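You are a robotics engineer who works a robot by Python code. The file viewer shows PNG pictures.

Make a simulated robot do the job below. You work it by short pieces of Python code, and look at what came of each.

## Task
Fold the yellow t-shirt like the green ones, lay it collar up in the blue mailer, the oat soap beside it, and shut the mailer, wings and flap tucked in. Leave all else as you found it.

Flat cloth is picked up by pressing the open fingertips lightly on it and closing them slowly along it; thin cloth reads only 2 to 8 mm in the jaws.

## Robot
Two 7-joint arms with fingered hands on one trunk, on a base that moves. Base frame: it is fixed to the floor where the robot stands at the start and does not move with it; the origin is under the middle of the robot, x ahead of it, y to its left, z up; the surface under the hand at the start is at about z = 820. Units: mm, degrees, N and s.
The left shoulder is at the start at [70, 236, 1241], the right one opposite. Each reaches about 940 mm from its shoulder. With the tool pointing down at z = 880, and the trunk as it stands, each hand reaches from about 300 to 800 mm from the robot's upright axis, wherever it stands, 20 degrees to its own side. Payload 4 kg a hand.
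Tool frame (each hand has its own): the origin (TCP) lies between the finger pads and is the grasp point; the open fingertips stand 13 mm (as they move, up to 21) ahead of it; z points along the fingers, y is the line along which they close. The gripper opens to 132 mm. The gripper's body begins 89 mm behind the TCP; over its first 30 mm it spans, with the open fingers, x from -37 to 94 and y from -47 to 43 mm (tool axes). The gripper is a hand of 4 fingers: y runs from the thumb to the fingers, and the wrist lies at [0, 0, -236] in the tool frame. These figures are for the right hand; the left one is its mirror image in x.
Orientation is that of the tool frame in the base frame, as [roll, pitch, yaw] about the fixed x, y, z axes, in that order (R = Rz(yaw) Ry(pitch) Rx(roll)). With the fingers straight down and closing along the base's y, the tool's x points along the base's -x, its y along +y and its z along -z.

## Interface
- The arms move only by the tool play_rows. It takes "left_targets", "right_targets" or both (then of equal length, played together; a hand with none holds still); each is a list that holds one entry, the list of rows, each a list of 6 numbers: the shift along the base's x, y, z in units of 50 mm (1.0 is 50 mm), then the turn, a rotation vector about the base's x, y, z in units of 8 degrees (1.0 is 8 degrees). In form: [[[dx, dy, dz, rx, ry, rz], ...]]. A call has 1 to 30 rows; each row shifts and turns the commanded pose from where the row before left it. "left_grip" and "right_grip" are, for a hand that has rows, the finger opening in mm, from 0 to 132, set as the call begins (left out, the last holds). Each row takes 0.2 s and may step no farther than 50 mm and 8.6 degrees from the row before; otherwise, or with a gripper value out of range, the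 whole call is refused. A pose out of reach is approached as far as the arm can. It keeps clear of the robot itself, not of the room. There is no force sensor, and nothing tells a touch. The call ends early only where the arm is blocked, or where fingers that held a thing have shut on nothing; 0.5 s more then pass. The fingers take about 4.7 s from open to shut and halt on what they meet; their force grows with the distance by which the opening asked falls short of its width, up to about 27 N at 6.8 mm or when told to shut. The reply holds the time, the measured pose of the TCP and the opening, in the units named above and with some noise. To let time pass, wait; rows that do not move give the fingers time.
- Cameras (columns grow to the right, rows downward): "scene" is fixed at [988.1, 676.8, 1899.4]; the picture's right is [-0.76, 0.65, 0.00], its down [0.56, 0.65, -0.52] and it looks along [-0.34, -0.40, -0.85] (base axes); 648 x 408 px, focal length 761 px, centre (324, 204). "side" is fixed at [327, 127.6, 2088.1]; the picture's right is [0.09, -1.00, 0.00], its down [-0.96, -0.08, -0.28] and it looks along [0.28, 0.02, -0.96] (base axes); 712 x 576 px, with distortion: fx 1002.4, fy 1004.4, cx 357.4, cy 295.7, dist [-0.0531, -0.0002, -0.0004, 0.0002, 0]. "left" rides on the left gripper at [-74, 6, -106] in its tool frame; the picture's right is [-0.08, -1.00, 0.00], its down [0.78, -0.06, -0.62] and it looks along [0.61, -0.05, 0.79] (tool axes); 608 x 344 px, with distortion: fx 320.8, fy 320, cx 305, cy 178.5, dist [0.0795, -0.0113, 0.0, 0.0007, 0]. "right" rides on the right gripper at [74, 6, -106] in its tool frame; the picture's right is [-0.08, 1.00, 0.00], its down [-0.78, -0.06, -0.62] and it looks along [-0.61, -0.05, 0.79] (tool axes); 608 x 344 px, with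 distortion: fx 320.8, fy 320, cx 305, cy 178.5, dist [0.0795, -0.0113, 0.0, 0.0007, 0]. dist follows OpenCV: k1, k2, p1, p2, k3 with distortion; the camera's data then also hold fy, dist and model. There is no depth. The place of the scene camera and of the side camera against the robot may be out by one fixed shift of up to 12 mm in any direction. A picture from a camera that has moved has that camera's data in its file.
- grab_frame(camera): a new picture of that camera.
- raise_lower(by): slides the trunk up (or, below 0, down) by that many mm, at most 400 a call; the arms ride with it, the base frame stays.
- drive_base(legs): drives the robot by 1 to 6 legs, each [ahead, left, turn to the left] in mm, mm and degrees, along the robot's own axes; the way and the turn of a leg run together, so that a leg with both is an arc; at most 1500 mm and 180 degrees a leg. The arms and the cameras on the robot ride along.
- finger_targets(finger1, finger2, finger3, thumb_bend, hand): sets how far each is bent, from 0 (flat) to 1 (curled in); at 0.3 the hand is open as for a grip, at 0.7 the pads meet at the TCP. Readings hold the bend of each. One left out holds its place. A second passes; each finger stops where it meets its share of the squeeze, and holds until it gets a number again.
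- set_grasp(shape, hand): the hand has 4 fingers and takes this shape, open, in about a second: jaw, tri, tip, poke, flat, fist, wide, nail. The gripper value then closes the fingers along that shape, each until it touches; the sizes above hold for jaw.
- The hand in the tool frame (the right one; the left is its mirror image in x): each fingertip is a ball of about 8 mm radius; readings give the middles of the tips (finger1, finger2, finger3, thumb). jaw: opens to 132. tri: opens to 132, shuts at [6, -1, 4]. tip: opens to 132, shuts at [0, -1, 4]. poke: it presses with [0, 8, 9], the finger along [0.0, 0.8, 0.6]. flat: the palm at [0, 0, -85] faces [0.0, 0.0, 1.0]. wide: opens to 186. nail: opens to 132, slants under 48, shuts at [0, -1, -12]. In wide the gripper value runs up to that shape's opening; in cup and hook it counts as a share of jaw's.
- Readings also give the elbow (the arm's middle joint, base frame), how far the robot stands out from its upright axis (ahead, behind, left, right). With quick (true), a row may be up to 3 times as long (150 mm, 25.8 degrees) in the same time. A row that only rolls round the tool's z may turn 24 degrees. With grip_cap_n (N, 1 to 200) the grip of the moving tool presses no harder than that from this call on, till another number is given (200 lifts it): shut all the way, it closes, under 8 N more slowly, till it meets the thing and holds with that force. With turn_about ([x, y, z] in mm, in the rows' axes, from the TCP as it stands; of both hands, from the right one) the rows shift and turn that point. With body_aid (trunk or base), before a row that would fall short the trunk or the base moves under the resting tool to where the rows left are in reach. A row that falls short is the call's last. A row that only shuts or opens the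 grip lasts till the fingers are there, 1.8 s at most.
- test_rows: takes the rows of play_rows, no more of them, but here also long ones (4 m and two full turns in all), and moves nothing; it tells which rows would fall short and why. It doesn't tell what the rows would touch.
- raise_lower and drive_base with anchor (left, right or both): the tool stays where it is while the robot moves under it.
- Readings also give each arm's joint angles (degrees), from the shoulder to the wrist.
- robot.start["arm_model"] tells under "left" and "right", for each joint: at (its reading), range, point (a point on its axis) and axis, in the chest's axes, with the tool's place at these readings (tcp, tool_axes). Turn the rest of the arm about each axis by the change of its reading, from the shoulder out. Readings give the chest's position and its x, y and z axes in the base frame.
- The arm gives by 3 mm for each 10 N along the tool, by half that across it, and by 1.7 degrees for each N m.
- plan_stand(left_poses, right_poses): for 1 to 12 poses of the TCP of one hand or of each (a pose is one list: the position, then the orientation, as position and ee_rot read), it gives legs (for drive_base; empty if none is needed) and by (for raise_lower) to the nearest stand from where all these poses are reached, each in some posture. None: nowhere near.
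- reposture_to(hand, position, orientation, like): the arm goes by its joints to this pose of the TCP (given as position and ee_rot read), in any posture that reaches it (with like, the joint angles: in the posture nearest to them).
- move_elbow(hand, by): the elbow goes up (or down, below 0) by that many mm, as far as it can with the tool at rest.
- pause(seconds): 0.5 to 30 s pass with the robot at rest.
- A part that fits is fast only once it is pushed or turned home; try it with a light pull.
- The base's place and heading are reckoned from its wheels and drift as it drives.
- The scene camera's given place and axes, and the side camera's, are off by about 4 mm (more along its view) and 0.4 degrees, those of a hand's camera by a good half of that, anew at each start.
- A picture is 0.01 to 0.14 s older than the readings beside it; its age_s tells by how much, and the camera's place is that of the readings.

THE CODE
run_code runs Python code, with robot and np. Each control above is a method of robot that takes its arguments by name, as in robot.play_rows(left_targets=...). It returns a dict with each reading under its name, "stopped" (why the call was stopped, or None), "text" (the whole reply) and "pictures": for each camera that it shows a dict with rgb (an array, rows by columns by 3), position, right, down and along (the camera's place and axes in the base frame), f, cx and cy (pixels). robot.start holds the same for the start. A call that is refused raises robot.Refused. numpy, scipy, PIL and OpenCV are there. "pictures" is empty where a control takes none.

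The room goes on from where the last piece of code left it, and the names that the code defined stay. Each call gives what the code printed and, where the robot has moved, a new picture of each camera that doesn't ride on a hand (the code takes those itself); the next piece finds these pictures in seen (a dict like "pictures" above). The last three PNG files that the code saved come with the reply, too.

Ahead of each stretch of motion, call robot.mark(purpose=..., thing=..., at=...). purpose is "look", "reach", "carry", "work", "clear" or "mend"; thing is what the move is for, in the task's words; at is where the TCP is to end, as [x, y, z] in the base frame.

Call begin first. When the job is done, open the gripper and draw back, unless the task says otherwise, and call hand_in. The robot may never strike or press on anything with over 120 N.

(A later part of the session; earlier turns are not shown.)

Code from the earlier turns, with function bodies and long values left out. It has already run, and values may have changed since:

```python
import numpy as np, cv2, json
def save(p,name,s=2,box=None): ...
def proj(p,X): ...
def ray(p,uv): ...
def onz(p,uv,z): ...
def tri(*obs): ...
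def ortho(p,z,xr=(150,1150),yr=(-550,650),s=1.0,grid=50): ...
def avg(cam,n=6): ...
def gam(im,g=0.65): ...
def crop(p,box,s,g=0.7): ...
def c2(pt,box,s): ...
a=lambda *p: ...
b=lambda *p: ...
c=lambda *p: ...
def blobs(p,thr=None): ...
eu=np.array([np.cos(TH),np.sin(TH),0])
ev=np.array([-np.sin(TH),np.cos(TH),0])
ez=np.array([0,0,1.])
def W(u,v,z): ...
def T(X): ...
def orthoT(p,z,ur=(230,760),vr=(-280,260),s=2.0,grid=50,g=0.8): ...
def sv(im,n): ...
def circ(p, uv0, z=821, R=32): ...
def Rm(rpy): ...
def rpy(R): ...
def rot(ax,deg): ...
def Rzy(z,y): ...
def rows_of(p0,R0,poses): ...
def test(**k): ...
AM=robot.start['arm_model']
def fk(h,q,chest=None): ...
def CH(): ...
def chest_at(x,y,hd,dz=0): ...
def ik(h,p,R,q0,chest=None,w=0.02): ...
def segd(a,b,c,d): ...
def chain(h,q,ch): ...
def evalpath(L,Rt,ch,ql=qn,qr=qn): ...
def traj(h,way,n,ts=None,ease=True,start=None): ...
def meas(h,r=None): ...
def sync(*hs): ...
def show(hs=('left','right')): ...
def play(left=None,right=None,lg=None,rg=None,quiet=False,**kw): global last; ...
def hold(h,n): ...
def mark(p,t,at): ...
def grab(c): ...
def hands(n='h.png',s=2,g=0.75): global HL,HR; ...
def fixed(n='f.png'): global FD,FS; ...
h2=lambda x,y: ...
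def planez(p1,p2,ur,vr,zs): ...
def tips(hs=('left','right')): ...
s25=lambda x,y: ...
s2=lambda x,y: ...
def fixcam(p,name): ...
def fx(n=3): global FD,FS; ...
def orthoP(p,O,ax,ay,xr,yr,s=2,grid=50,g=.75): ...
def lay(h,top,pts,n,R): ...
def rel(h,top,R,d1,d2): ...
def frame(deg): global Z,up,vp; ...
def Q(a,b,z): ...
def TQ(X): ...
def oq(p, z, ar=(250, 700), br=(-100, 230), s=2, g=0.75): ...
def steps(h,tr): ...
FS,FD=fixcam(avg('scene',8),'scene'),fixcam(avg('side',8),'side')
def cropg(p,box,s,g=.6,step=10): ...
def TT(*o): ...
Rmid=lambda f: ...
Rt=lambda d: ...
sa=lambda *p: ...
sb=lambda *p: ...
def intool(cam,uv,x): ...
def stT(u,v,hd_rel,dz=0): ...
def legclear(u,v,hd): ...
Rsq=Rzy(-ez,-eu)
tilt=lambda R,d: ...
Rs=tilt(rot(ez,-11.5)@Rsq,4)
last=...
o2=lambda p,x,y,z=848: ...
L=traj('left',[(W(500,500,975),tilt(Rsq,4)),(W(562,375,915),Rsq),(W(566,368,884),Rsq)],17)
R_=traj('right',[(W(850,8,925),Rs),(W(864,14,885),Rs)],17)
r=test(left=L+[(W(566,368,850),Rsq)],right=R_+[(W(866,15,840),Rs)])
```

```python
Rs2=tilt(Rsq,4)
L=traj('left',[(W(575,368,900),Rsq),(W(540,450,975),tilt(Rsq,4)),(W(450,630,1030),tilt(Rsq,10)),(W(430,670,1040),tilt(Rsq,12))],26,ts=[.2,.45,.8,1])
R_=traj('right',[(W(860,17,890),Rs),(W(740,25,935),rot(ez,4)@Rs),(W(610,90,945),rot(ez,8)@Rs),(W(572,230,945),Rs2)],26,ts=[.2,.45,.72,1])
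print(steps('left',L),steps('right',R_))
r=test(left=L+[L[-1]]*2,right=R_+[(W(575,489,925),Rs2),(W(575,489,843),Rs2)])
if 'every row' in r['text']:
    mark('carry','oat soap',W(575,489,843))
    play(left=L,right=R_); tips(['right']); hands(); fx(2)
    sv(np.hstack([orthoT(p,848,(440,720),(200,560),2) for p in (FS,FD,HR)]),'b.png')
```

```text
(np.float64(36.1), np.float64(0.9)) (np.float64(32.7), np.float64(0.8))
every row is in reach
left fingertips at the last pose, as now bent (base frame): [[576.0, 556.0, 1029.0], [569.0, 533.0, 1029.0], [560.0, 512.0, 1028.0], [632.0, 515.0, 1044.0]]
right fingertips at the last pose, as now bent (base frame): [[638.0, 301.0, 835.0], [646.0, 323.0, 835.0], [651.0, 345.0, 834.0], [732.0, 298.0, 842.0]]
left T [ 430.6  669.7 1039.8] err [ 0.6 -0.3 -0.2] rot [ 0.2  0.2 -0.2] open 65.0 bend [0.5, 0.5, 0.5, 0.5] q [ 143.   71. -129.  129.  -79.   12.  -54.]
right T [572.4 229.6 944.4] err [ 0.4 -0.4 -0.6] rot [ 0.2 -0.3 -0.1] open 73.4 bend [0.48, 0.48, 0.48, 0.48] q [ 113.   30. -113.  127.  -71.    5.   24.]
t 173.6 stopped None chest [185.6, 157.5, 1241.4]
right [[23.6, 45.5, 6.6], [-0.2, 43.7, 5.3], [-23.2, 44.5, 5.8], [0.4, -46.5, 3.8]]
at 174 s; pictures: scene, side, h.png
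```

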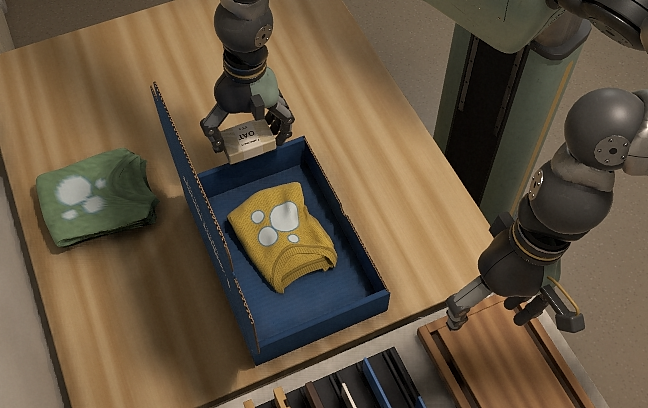

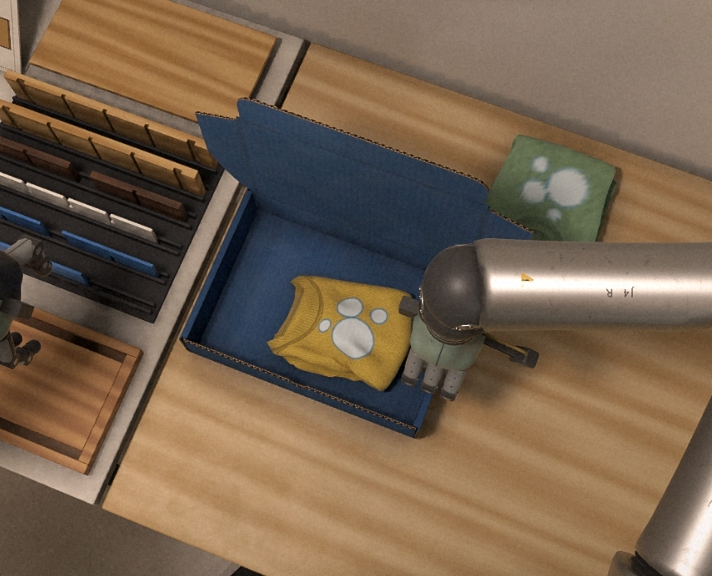

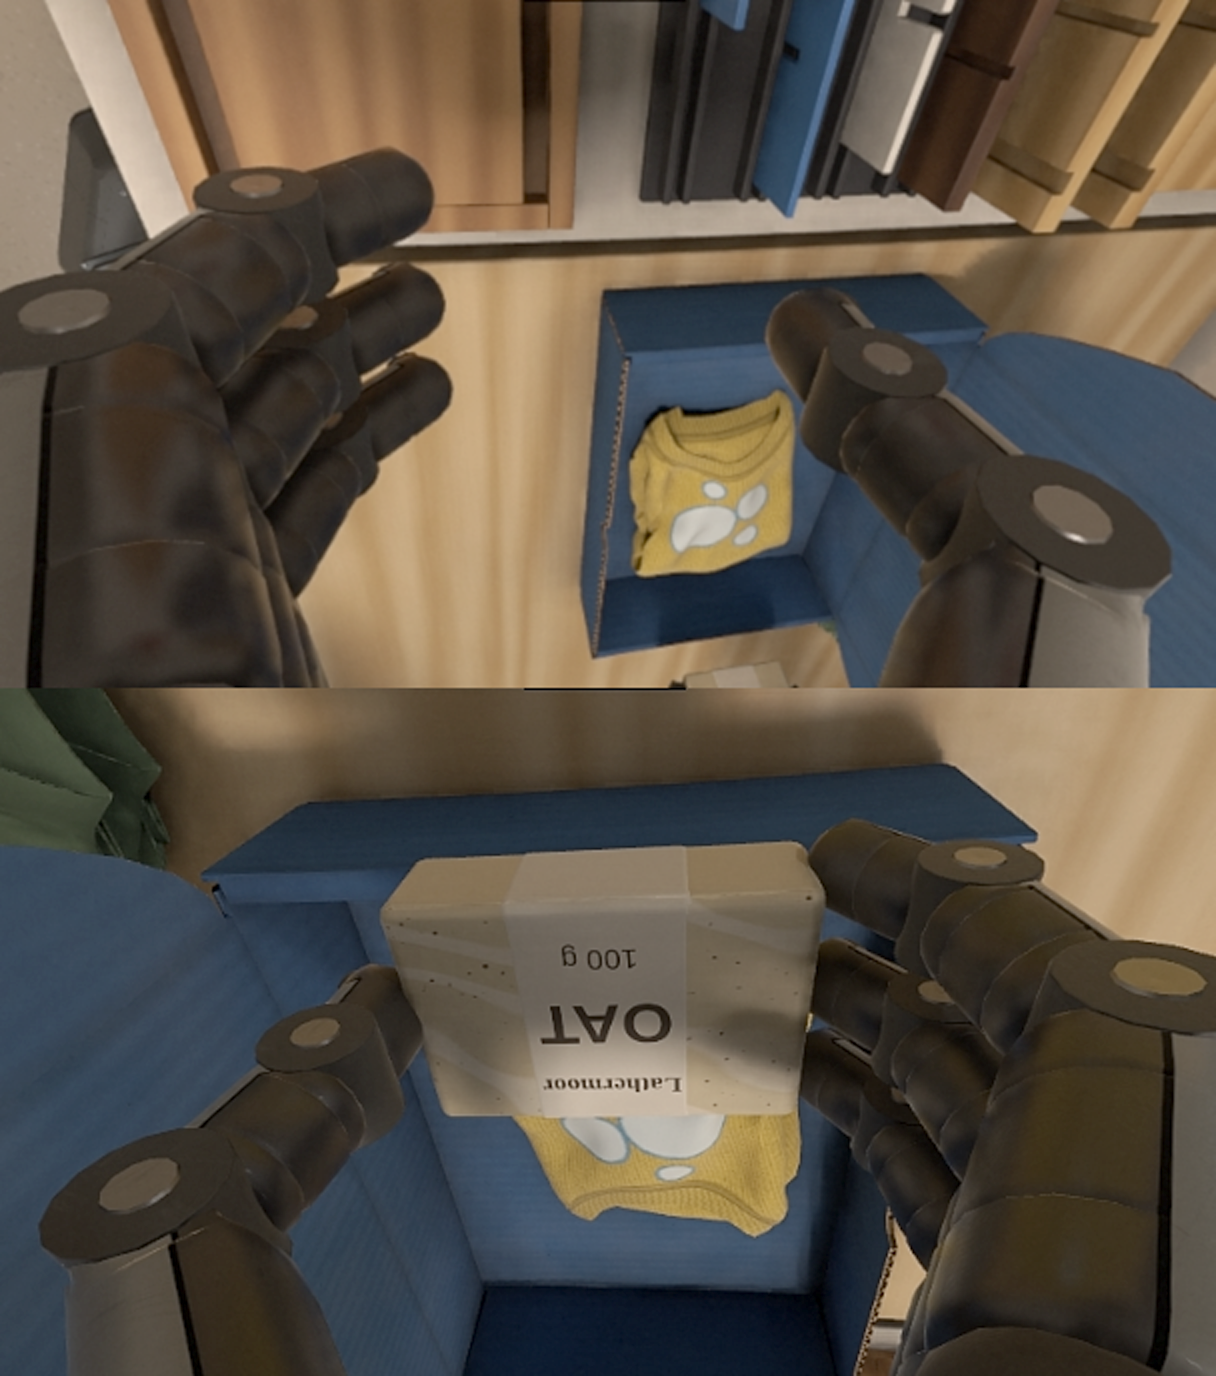

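```python
im=np.hstack([orthoT(p,855,(470,700),(250,550),2.4) for p in (FS,FD)]); sv(im,'b2.png')
def dots(p):
    o=orthoT(p,855,(500,660),(280,420),4,0,1).astype(float); m=((o[...,2]/(o[...,0]+1))>0.7)&(o[...,0]>70)
    m=cv2.morphologyEx(m.astype(np.uint8),cv2.MORPH_OPEN,cv2.getStructuringElement(cv2.MORPH_ELLIPSE,(31,31)))
    n,l,st,ce=cv2.connectedComponentsWithStats(m)
    return [(660-ce[i][1]/4,420-ce[i][0]/4,st[i,4]/16) for i in range(1,n)]
dS,dD=dots(FS),dots(FD); print(np.round(dS),np.round(dD))
for a_ in dS:
    b_=min(dD,key=lambda x:np.hypot(x[0]-a_[0],x[1]-a_[1]))
    print(TT((FS,proj(FS,W(a_[0],a_[1],855))),(FD,proj(FD,W(b_[0],b_[1],855)))))
print('box in right-hand frame',[T(onz(HR,h2(*p),821)).round(1)[:2].tolist() for p in [(305,803),(948,765)]],[T(onz(HR,h2(*p),824)).round(1)[:2].tolist() for p in [(485,1283),(818,1295)]],[T(onz(HR,h2(*p),836)).round(1)[:2].tolist() for p in [(590,1220),(755,1236)]])
```

```text
[[ 572.  339. 3028.]
 [ 600.  314.  404.]
 [ 564.  375.  214.]] [[ 571.  345. 2946.]
 [ 601.  320.  377.]
 [ 564.  380.  214.]]
(array([571.1, 343.2, 860.2]), array([1.6, 1.6]))
(array([599.7, 318.9, 861.6]), array([1., 1.]))
(array([563.9, 378.8, 861.4]), array([1.2, 1.2]))
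box in right-hand frame [[690.9, 224.7], [472.8, 225.7]] [[687.6, 530.1], [478.3, 534.1]] [[609.6, 447.4], [520.9, 459.2]]
at 174 s; pictures: b2.png
```

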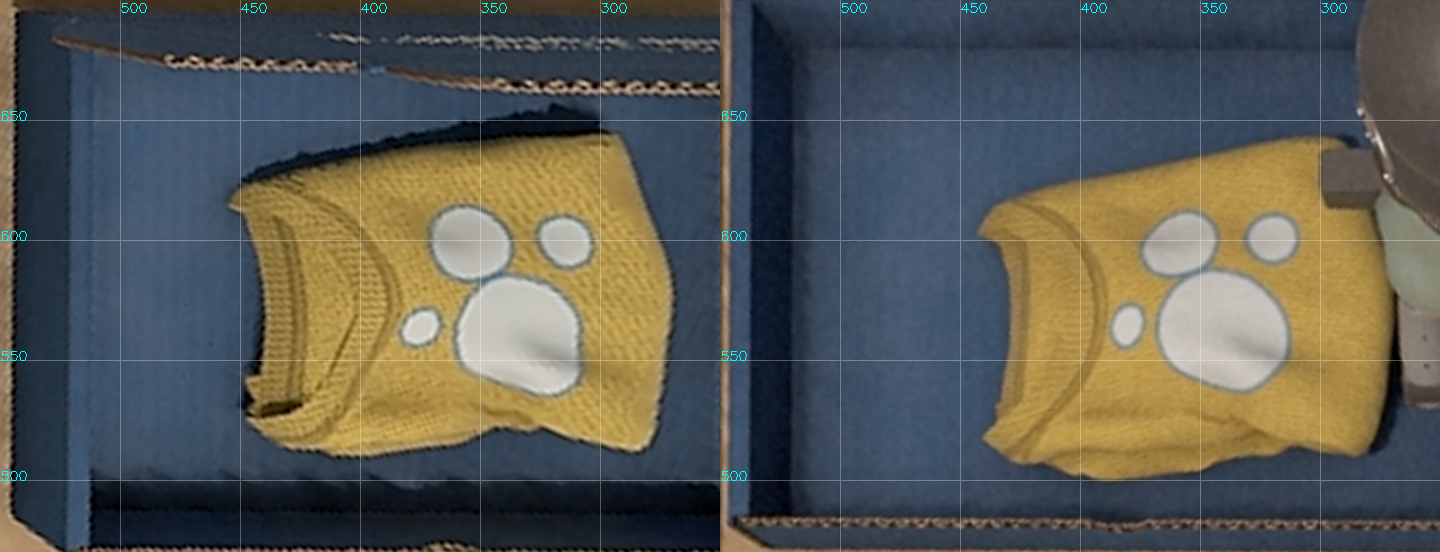

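```python
R_=traj('right',[(W(575,400,935),Rs2),(W(576,478,908),Rs2),(W(576,487,870),Rs2),(W(576,487,848),Rs2)],18,ts=[.35,.65,.85,1])
play(right=R_); hands(); fx(1)
sv(np.hstack([orthoT(p,835,(440,720),(380,560),3) for p in (FS,HR)]),'b.png')
```

```text
right T [576.1 486.2 847.6] err [ 0.1 -0.8 -0.4] rot [ 0.2  0.2 -0.3] open 73.4 bend [0.48, 0.48, 0.48, 0.48] q [  97.  -14. -117.   72.  -65.   12.   17.]
t 177.6 stopped None chest [186.0, 159.1, 1241.6]
at 178 s; pictures: scene, side, h.png, b.png
```

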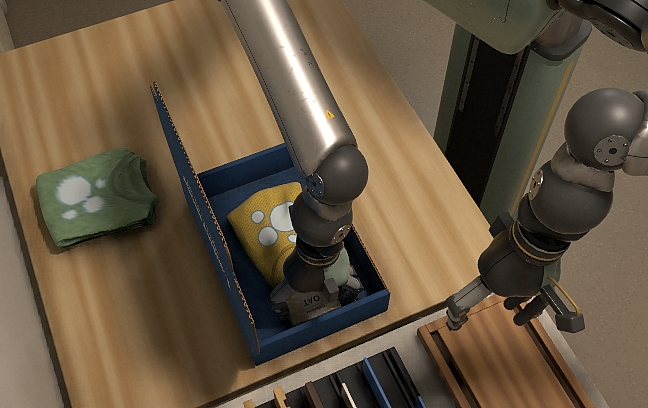

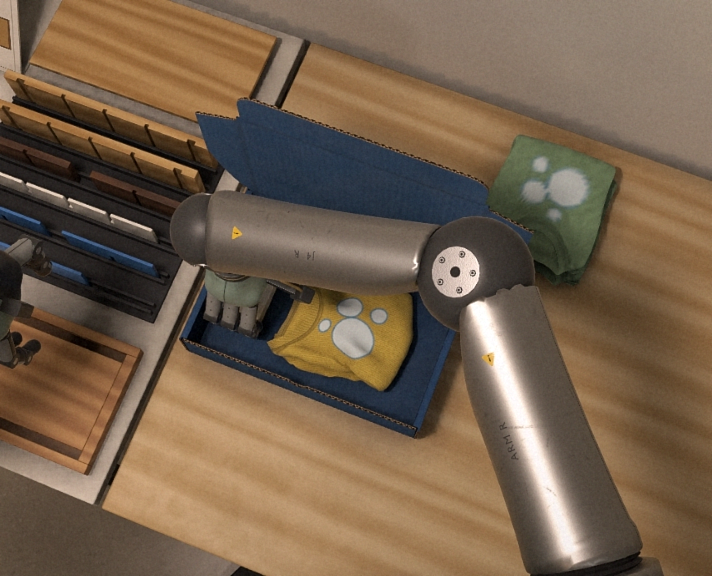

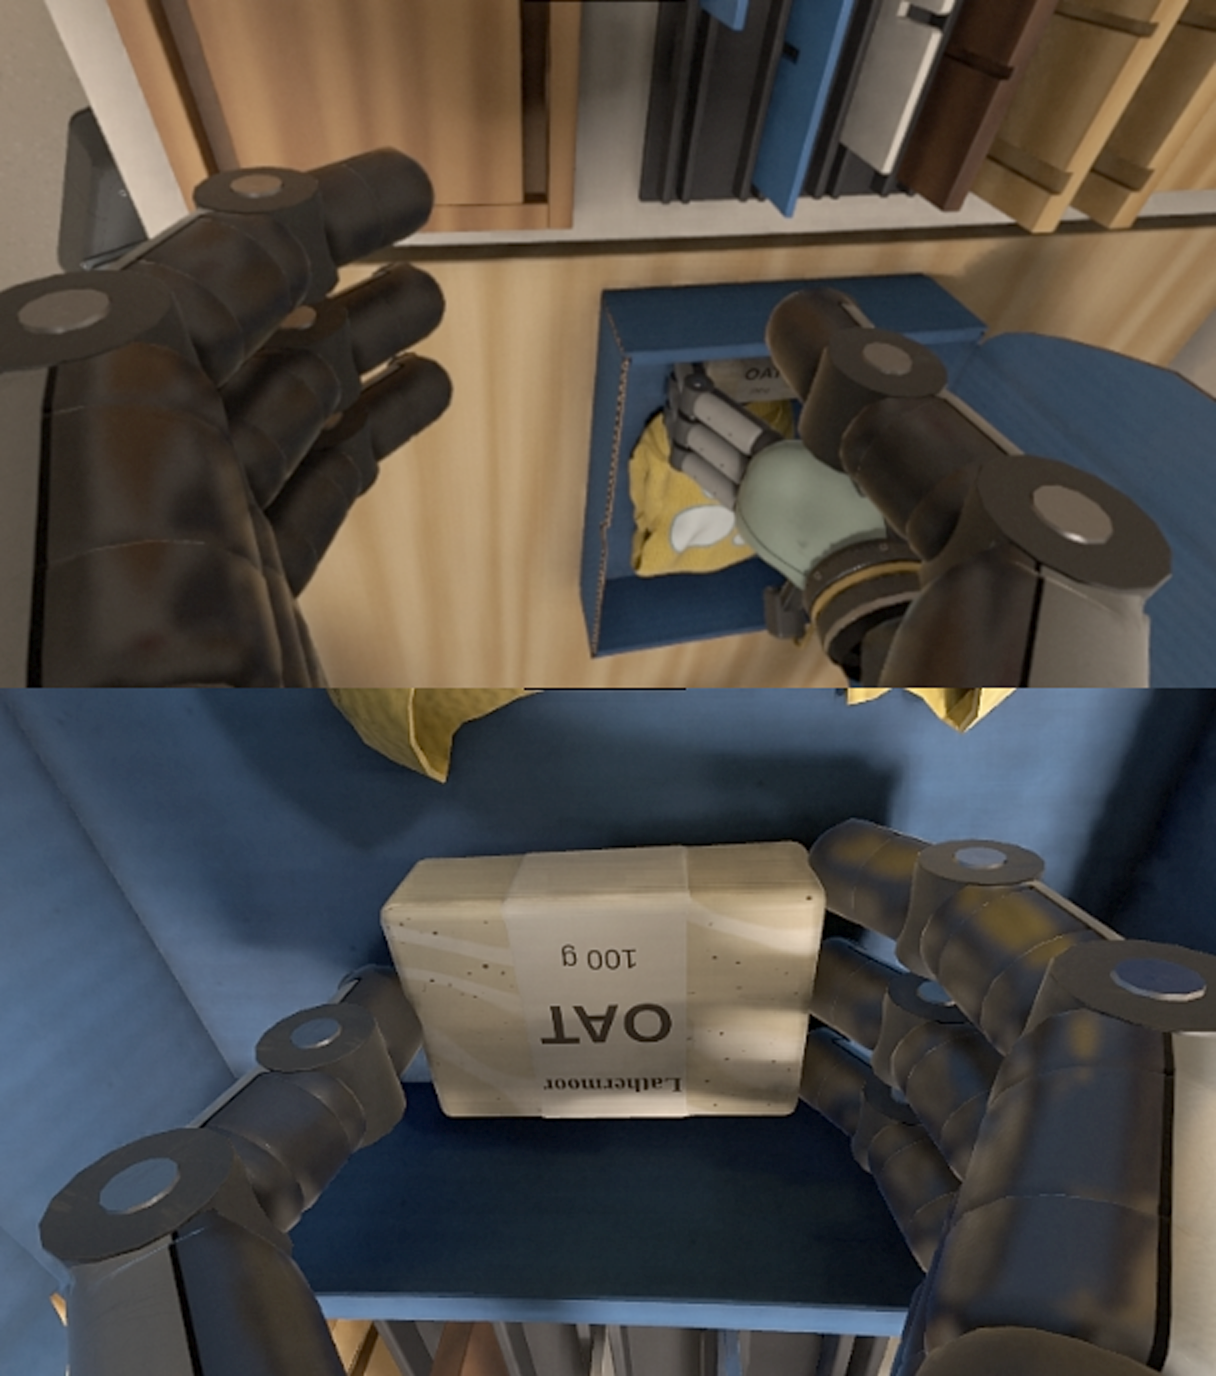

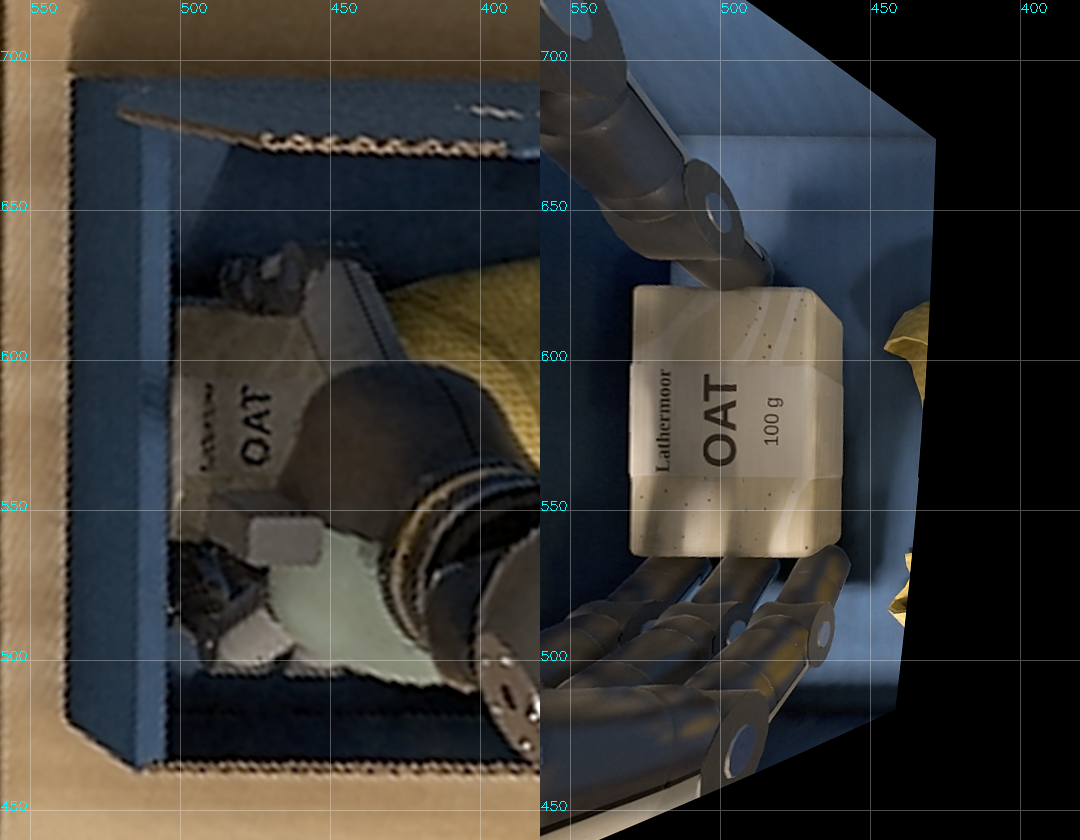

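```python
play(right=traj('right',[(W(576,484,842.3),Rs2)],3))
mark('clear','oat soap',W(560,470,940))
play(right=hold('right',4)+traj('right',[(W(575,484,880),Rs2),(W(565,465,940),Rs2)],8),rg=92,grip_cap_n=200); hands(); fx(2)
sv(np.hstack([orthoT(p,848,(440,720),(200,560),2) for p in (FS,FD)]),'b.png')
```

```text
right T [576.2 483.3 842.9] err [ 0.2 -0.7  0.6] rot [ 0.   0.1 -0. ] open 73.4 bend [0.48, 0.48, 0.48, 0.48] q [  97.  -13. -118.   72.  -65.   11.   17.]
t 178.5 stopped None chest [185.8, 159.0, 1241.6]
right T [565.7 464.  939.7] err [ 0.7 -1.  -0.3] rot [ 0.1 -0.   0. ] open 89.3 bend [0.42, 0.42, 0.42, 0.43] q [ 107.   -8. -110.   84.  -71.   16.   21.]
t 182.7 stopped None chest [185.8, 158.6, 1240.8]
at 183 s; pictures: scene, side, h.png, b.png
```

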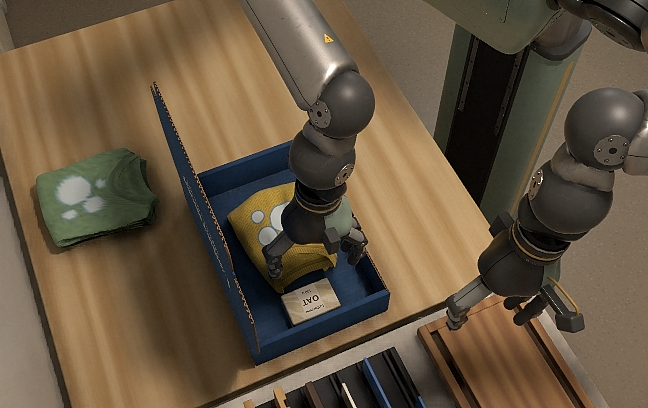

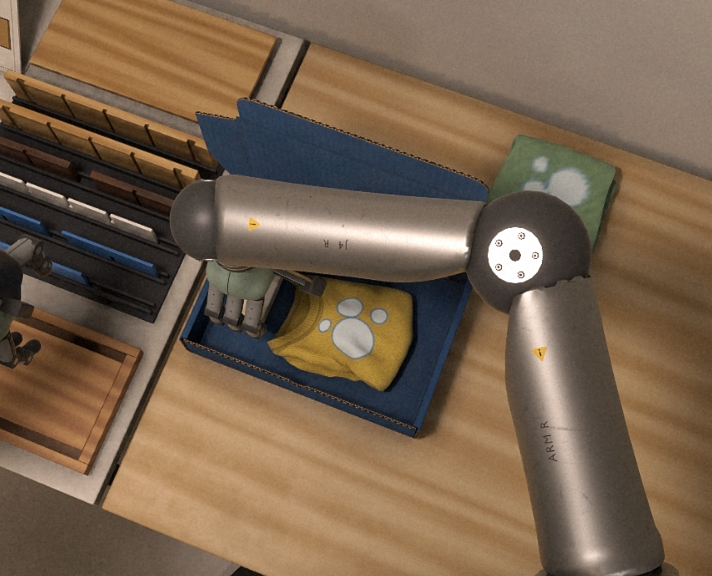

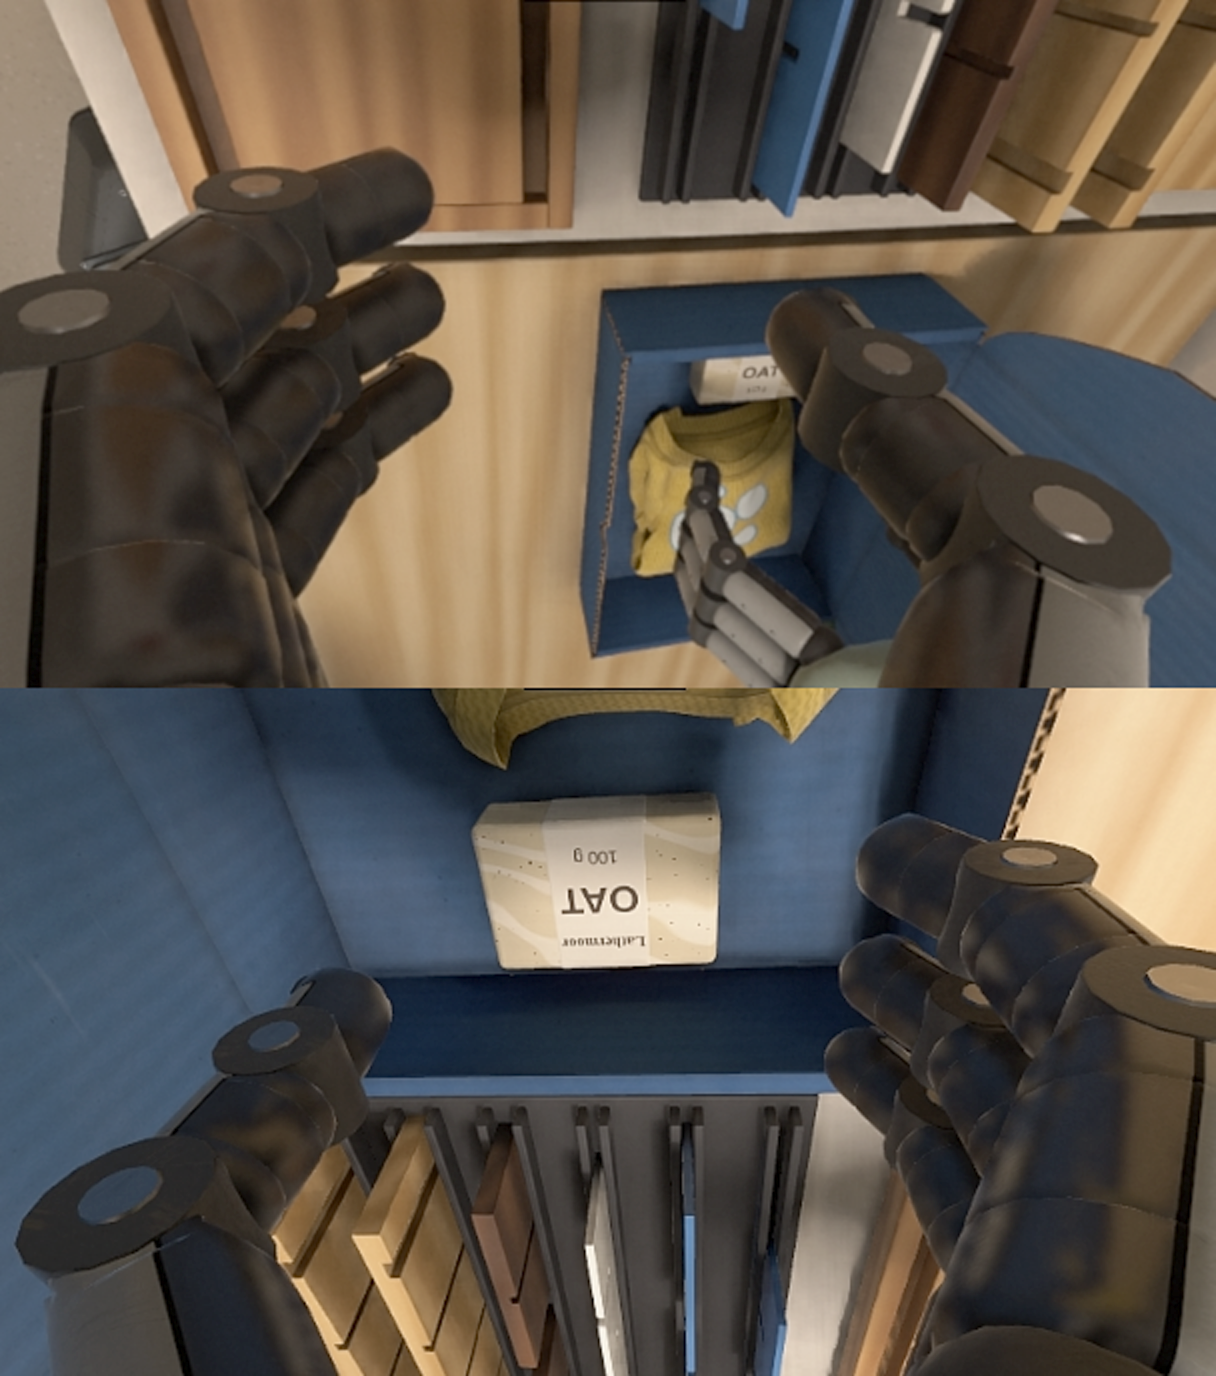

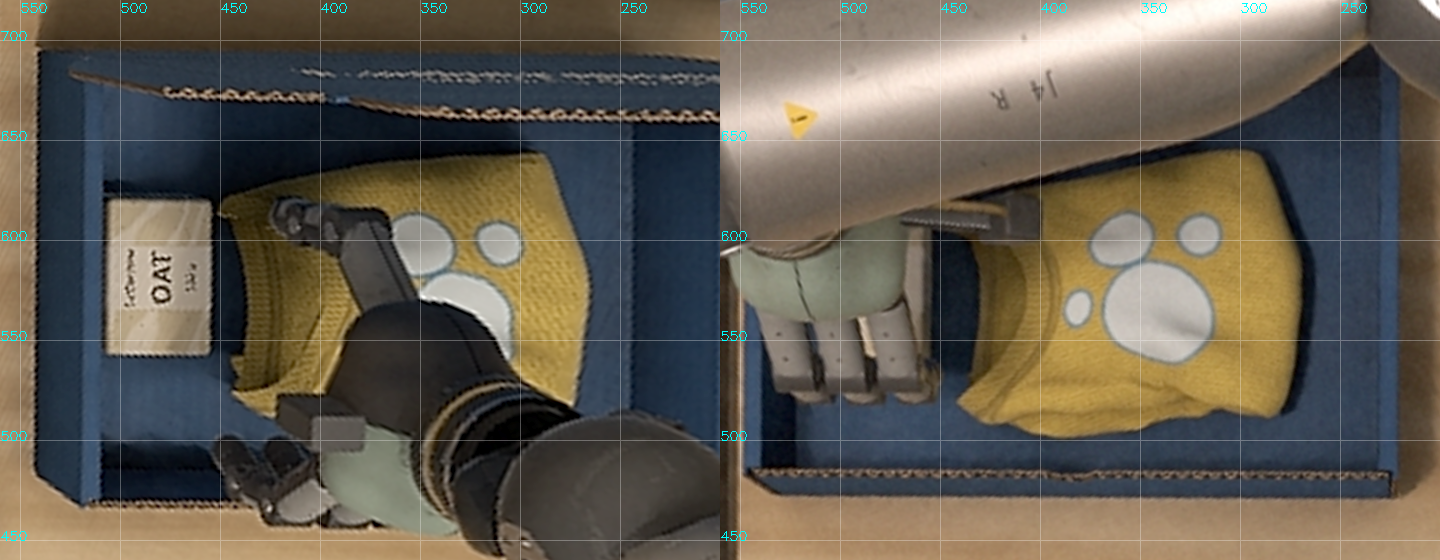

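```python
a=robot.grab_frame(camera='scene'); b=robot.grab_frame(camera='side')
print(a.keys())
```

```text
dict_keys(['stopped', 'text', 'taken', 'pictures'])
at 183 s; pictures: none, as the robot has not moved
```

```python
fx(3)
sv(cv2.resize(FS['rgb'],None,fx=2,fy=2,interpolation=cv2.INTER_CUBIC),'a.png')
sv(cv2.resize(FD['rgb'],None,fx=1.7,fy=1.7,interpolation=cv2.INTER_CUBIC),'b.png')
hands()
print(last['text'])
print(AM['right']['range'], AM['left']['range'])
```

```text
t: 182.7
left_position: [598.8, 524.9, 1040.0]
left_ee_rot: [-168.2, 0.1, -106.2]
left_opening: 65.0
left_shape: jaw
left_bend: [0.5, 0.5, 0.5, 0.5]
left_fingertips: [[-23.0, 40.3, 5.5], [0.4, 40.2, 4.8], [23.2, 40.7, 5.4], [-0.3, -42.4, 4.5]]
left_joint angles: [142.8, 70.4, -129.1, 129.3, -79.1, 12.4, -54.1]
left_elbow: [313.0, 721.0, 1340.0]
right_position: [671.7, 290.1, 939.7]
right_ee_rot: [-176.0, 0.1, -106.0]
right_opening: 89.3
right_shape: jaw
right_bend: [0.42, 0.42, 0.42, 0.43]
right_fingertips: [[23.0, 53.4, 4.8], [0.2, 53.5, 5.8], [-22.7, 54.8, 6.9], [1.0, -55.2, 4.3]]
right_joint angles: [107.4, -7.6, -109.9, 83.7, -71.0, 15.6, 21.4]
right_elbow: [590.1, 24.1, 1333.0]
right joints allow a turn about the tool's z of: [150.0, -160.0]
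trunk travel left (down, up): [-721.0, 219.0]
robot x, y, heading: [183.7, 154.1, 4.1]
stands out: [580.0, 290.0, 640.0, 300.0]
chest position: [185.8, 158.6, 1240.8]
chest axes: [[0.9976, 0.0687, -0.0033], [-0.0687, 0.9976, -0.0018], [0.0031, 0.002, 1.0]]
[[-66.0, 170.0], [-23.0, 147.0], [-147.0, 147.0], [2.0, 144.0], [-84.0, 84.0], [-115.0, 115.0], [-172.0, 172.0]] [[-66.0, 170.0], [-23.0, 147.0], [-147.0, 147.0], [2.0, 144.0], [-84.0, 84.0], [-115.0, 115.0], [-172.0, 172.0]]
at 183 s; pictures: a.png, b.png, h.png
```

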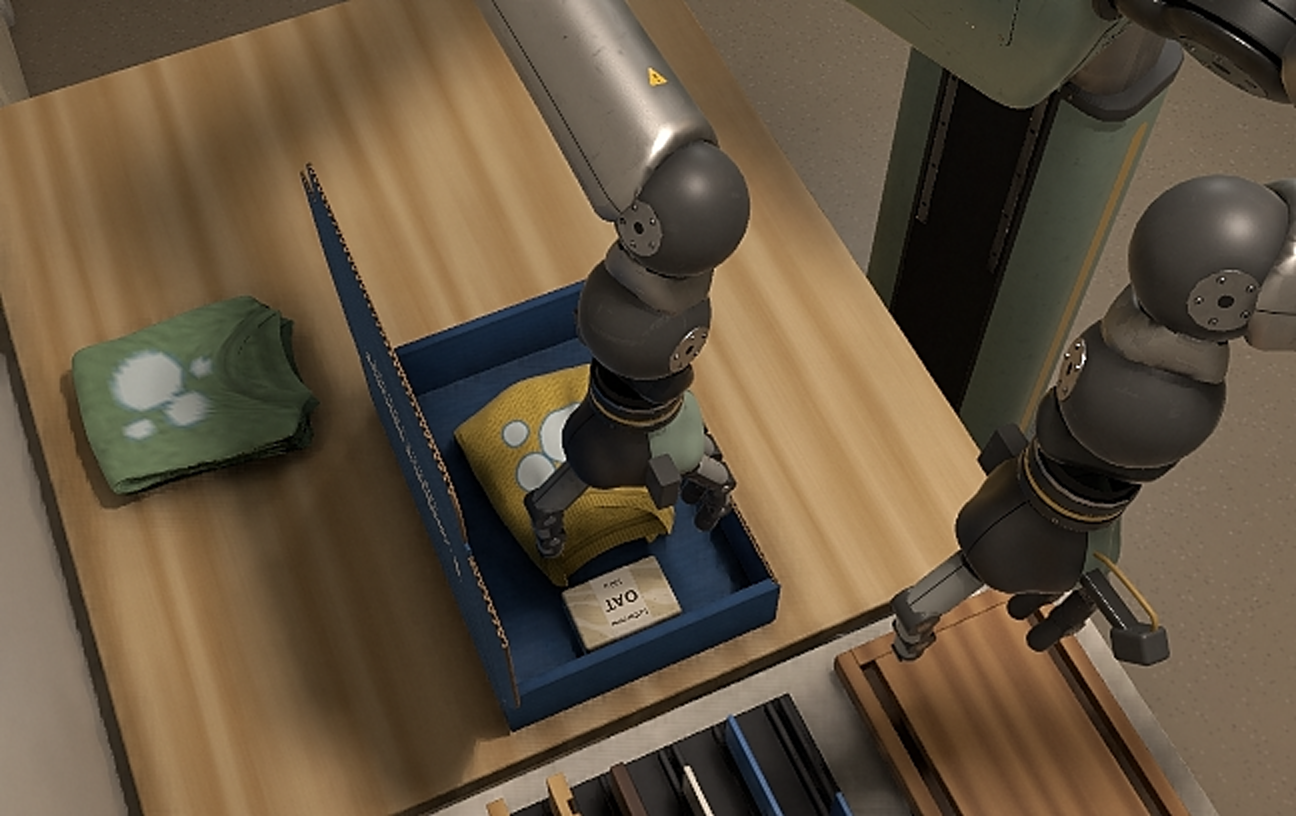

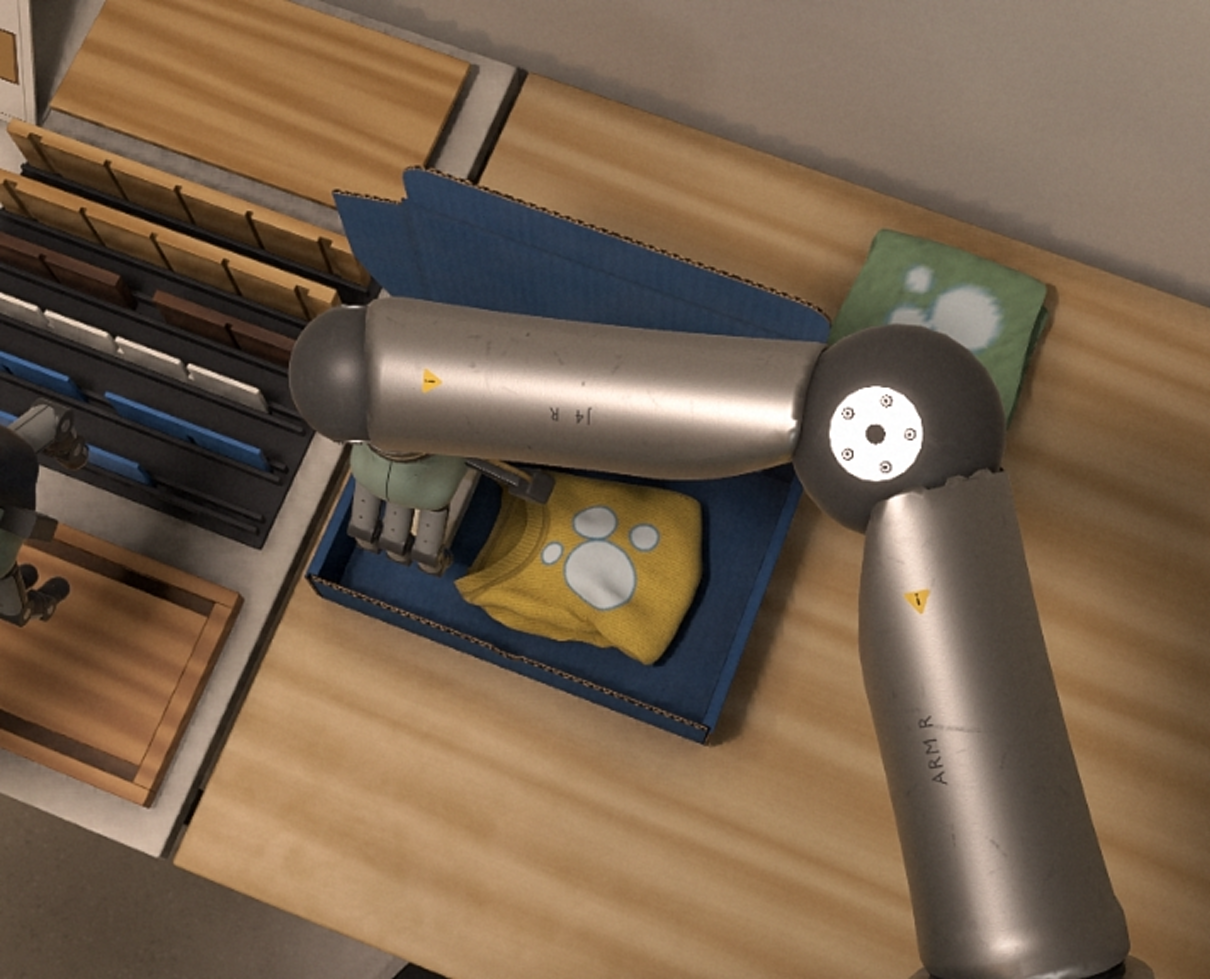

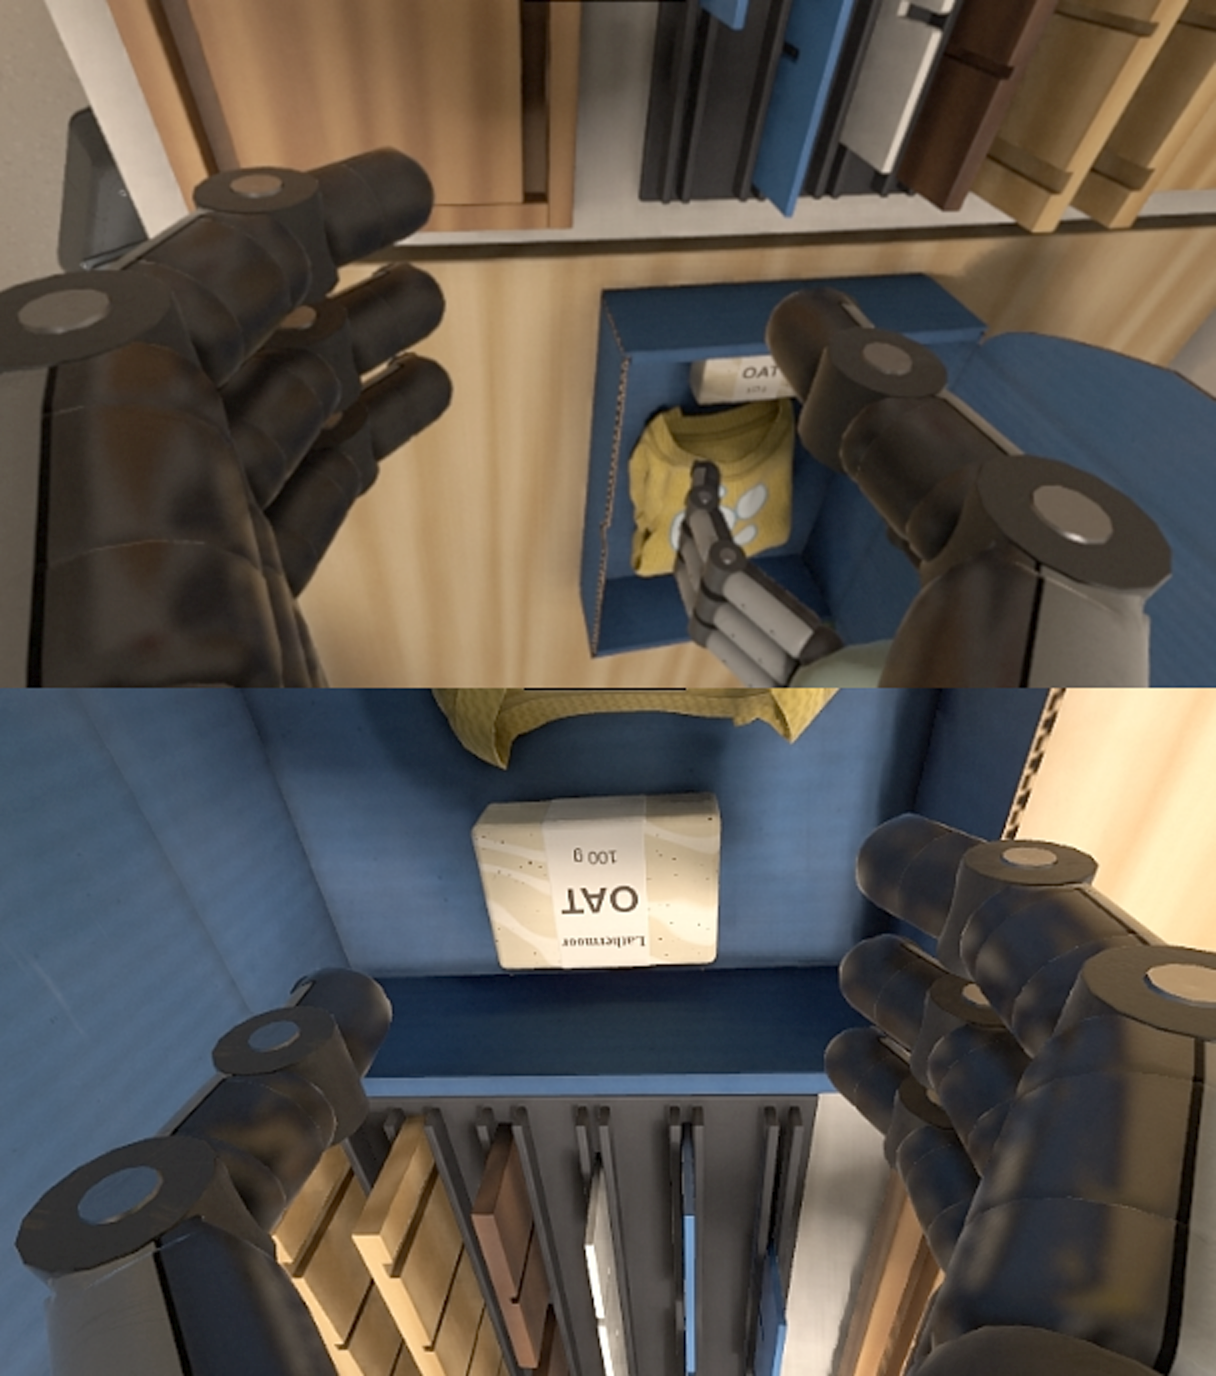

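```python
UL=690.; ZH=888.; VR=234.; VL=523.
def wingpose(h,al,d=43,z=1060,lean=20,off=(0,0),yaw=None,n=0):
    s=-1 if h=='right' else 1
    H=W(UL+off[0],(VR if h=='right' else VL)+off[1],z)
    w=s*ev
    R0=rot(np.cross(ez,w),lean)@Rsq
    Q=rot(ez,s*al); Qy=rot(ez,s*(al if yaw is None else yaw))
    return H+Q@(d*w-n*eu),Qy@R0
print(T(wingpose('right',0)[1][:,2]),T(wingpose('left',0)[1][:,2]),T(wingpose('right',90)[1][:,2]))
ql0=np.array(last['left_joint angles']); qr0=np.array(last['right_joint angles'])
for dz in (0,100,200):
    ch=CH(); ch=(ch[0]+dz*ez,ch[1])
    print('dz',dz)
    A=[0,30,60,90,115]
    evalpath([wingpose('left',a) for a in A],[wingpose('right',a) for a in A],ch,ql0,qr0)
```

```text
[ 0.          0.34202014 -0.93969262] [-0.         -0.34202014 -0.93969262] [ 0.34202014  0.         -0.93969262]
dz 0
[ 690.  566. 1060.] [ 118.   17. -132.   61.  -62.   57.  -62.] 0 | [ 122.   53. -112.  112.  -66.   23.   -7.] 0 sep 375 elb [ 538.  498. 1381.] [ 487. -320. 1353.]
[ 669.  560. 1060.] [ 118.   33. -117.   83.  -62.   34.  -24.] 0 | [ 124.   53. -111.  124.  -67.   11.   33.] 0 sep 363 elb [ 501.  581. 1371.] [ 483. -319. 1363.]
[ 653.  544. 1060.] [ 118.   38. -112.   98.  -63.   18.   14.] 0 | [ 130.   42. -115.  129.  -68.    5.   75.] 0 sep 332 elb [ 483.  606. 1369.] [ 503. -268. 1411.]
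[ 647.  523. 1060.] [ 122.   33. -114.  105.  -65.    9.   53.] 0 | [ 135.   25. -121.  124.  -68.   10.  113.] 0 sep 286 elb [ 491.  577. 1394.] [ 518. -180. 1460.]
[ 651.  505. 1060.] [ 126.   22. -119.  104.  -66.    9.   85.] 0 | [ 136.   14. -124.  115.  -69.   19.  136.] 0 sep 166 elb [ 505.  518. 1426.] [ 524. -112. 1475.]
dz 100
[ 690.  566. 1060.] [ 106.   20. -125.   61.  -61.   46.  -63.] 0 | [ 106.   55. -108.  112.  -62.   11.  -11.] 0 sep 375 elb [ 555.  514. 1416.] [ 504. -325. 1392.]
[ 669.  560. 1060.] [ 104.   35. -112.   83.  -60.   23.  -27.] 0 | [ 106.   55. -107.  124.  -64.   -4.   28.] 0 sep 363 elb [ 518.  592. 1403.] [ 504. -324. 1395.]
[ 653.  544. 1060.] [ 103.   40. -107.   98.  -60.    6.   10.] 0 | [ 113.   42. -115.  128.  -67.  -11.   73.] 0 sep 332 elb [ 501.  615. 1398.] [ 541. -267. 1439.]
[ 647.  523. 1060.] [ 107.   34. -111.  105.  -63.   -5.   51.] 0 | [ 120.   24. -123.  124.  -68.   -6.  115.] 0 sep 289 elb [ 517.  587. 1419.] [ 568. -170. 1491.]
[ 651.  505. 1060.] [ 112.   23. -117.  103.  -65.   -4.   84.] 0 | [ 122.   12. -126.  114.  -69.    5.  140.] 0 sep 168 elb [ 540.  525. 1452.] [ 574. -102. 1507.]
dz 200
[ 690.  566. 1060.] [  94.   19. -121.   54.  -59.   39.  -67.] 0 | [  89.   54. -104.  107.  -56.    1.  -18.] 0 sep 375 elb [ 567.  506. 1447.] [ 513. -321. 1429.]
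[ 669.  560. 1060.] [  90.   34. -106.   77.  -57.   15.  -34.] 0 | [  85.   55. -100.  118.  -59.  -16.   18.] 0 sep 363 elb [ 527.  588. 1432.] [ 510. -323. 1416.]
[ 653.  544. 1060.] [  87.   40. -101.   93.  -57.   -4.    2.] 0 | [  93.   43. -110.  122.  -65.  -26.   65.] 0 sep 332 elb [ 508.  614. 1419.] [ 556. -271. 1443.]
[ 647.  523. 1060.] [  89.   35. -104.  100.  -61.  -17.   42.] 0 | [ 103.   24. -122.  118.  -68.  -20.  111.] 0 sep 287 elb [ 526.  590. 1429.] [ 599. -168. 1497.]
[ 651.  505. 1060.] [  95.   23. -113.   98.  -65.  -18.   78.] 0 | [ 106.   12. -126.  108.  -70.   -8.  138.] 0 sep 171 elb [ 557.  531. 1459.] [ 608.  -97. 1516.]
at 183 s; pictures: none, as the robot has not moved
```

```python
def lidpt(th,r,d,v):
    # r along lid from hinge, d toward inner side
    t=np.radians(th); return W(UL-r*np.cos(t)+d*np.sin(t)*-1*-1 if False else UL-r*np.cos(t)-d*np.sin(t)*-1,v,ZH+r*np.sin(t)-d*np.cos(t))
def lidpt(th,r,d,v):
    t=np.radians(th)
    # lid direction (-cos t, sin t); inner normal: (-sin t, -cos t)
    return W(UL-r*np.cos(t)-d*np.sin(t),v,ZH+r*np.sin(t)-d*np.cos(t))
print(T(lidpt(90,211,40,379)),T(lidpt(0,211,40,379)),T(lidpt(45,170,40,379)))
def Rpitch(phi,sg):
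    p=np.radians(phi); return Rzy(np.sin(p)*eu-np.cos(p)*ez, sg*(np.cos(p)*eu+np.sin(p)*ez))
def flappt(th,be,s,v,n=0):
    b=np.radians(be); return lidpt(th,211+s*np.cos(b)+n*np.sin(b),s*np.sin(b)-n*np.cos(b),v)
def ev1(h,poses,q,ch=None):
    ch=ch or CH()
    for p,R in poses:
        q,e=ik(h,p,R,q,ch); c=chain(h,q,ch)
        print(h,T(p).round(),q.round(),round(e),'elb',T(c[1]).round(),'wr',T(c[3]).round())
    return q
qL=np.array([126,22,-119,104,-66,9,85.]); qR=np.array([136,14,-124,115,-69,19,136.])
for h,q,v in(('left',qL,400),('right',qR,360)):
    for sg in (1,-1):
        print(h,'fingers behind' if sg>0 else 'fingers front')
        q0=q.copy(); q0[6]+= (60 if sg>0 else -90)
        ev1(h,[(flappt(90,b,45,v),Rpitch(ph,sg)) for b,ph in((0,25),(30,50),(60,70),(90,85),(125,100))],np.clip(q0,-170,170))
```

```text
[ 650.  379. 1099.] [479. 379. 848.] [541.50757595 379.         979.92388155]
left fingers behind
left [ 690.  400. 1144.] [ 128.   15. -108.   97.  -66.   13.  155.] 0 elb [ 354.  600. 1446.] wr [ 590.  400. 1358.]
left [ 668.  400. 1138.] [ 123.   26. -103.  124.  -65.  -24.  168.] 0 elb [ 336.  659. 1410.] wr [ 486.  400. 1290.]
left [ 651.  400. 1122.] [104.  29. -96. 135. -74. -61. 172.] 1 elb [ 361.  685. 1313.] wr [ 429.  401. 1202.]
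left [ 645.  400. 1099.] [ 119.   15. -132.  136.  -40.  -87.  172.] 0 elb [ 384.  617. 1387.] wr [ 409.  399. 1120.]
left [ 653.  400. 1073.] [ 114.   -1. -147.  127.  -22. -107.  172.] 12 elb [ 433.  535. 1359.] wr [ 419.  386. 1037.]
left fingers front
left [ 690.  400. 1144.] [ 131.   15. -112.   98.  -62.   15.  -24.] 0 elb [ 347.  593. 1459.] wr [ 590.  400. 1358.]
left [ 668.  400. 1138.] [ 127.   25. -107.  124.  -61.  -22.  -11.] 0 elb [ 329.  651. 1428.] wr [ 486.  400. 1290.]
left [ 651.  400. 1122.] [ 118.   24. -111.  136.  -64.  -58.   -2.] 0 elb [ 354.  656. 1386.] wr [ 429.  400. 1202.]
left [ 645.  400. 1099.] [ 111.   19. -123.  135.  -58.  -88.    0.] 0 elb [ 389.  637. 1348.] wr [ 409.  400. 1120.]
left [ 653.  400. 1073.] [ 103.    9. -134.  125.  -58. -111.   10.] 0 elb [ 427.  595. 1299.] wr [ 420.  400. 1032.]
right fingers behind
right [ 690.  360. 1144.] [ 128.    5. -110.   78.  -84.   21.  172.] 57 elb [ 543.   99. 1446.] wr [ 645.  374. 1380.]
right [ 668.  360. 1138.] [ 122.   14. -100.   96.  -84.   -8.  172.] 132 elb [ 575.   51. 1417.] wr [ 603.  341. 1344.]
right [ 651.  360. 1122.] [  68.   22.  -80.  126.   -0. -115.   88.] 45 elb [ 605.   11. 1122.] wr [ 457.  332. 1191.]
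right [ 645.  360. 1099.] [  85.   21. -105.  124.   -0. -115.  107.] 53 elb [ 624.   27. 1204.] wr [ 446.  330. 1126.]
right [ 653.  360. 1073.] [  95.   13. -125.  117.   -0. -115.  123.] 72 elb [ 619.   72. 1256.] wr [ 466.  332. 1059.]
right fingers front
right [ 690.  360. 1144.] [ 140.    4. -121.   97.  -67.   22.   17.] 0 elb [ 501.   84. 1496.] wr [ 590.  360. 1358.]
right [ 668.  360. 1138.] [ 145.   -6. -121.  114.  -71.    0.   41.] 0 elb [ 454.  137. 1511.] wr [ 486.  360. 1290.]
right [ 651.  360. 1122.] [ 142.  -23. -124.  119.  -84.  -11.   63.] 5 elb [ 415.  223. 1475.] wr [ 432.  357. 1207.]
right [ 645.  360. 1099.] [ 141.  -23. -128.  123.  -84.  -20.   67.] 73 elb [ 420.  224. 1471.] wr [ 446.  331. 1191.]
right [ 653.  360. 1073.] [ 136.  -23. -136.  120.  -84.  -31.   67.] 138 elb [ 443.  229. 1450.] wr [ 482.  318. 1166.]
at 183 s; pictures: none, as the robot has not moved
```

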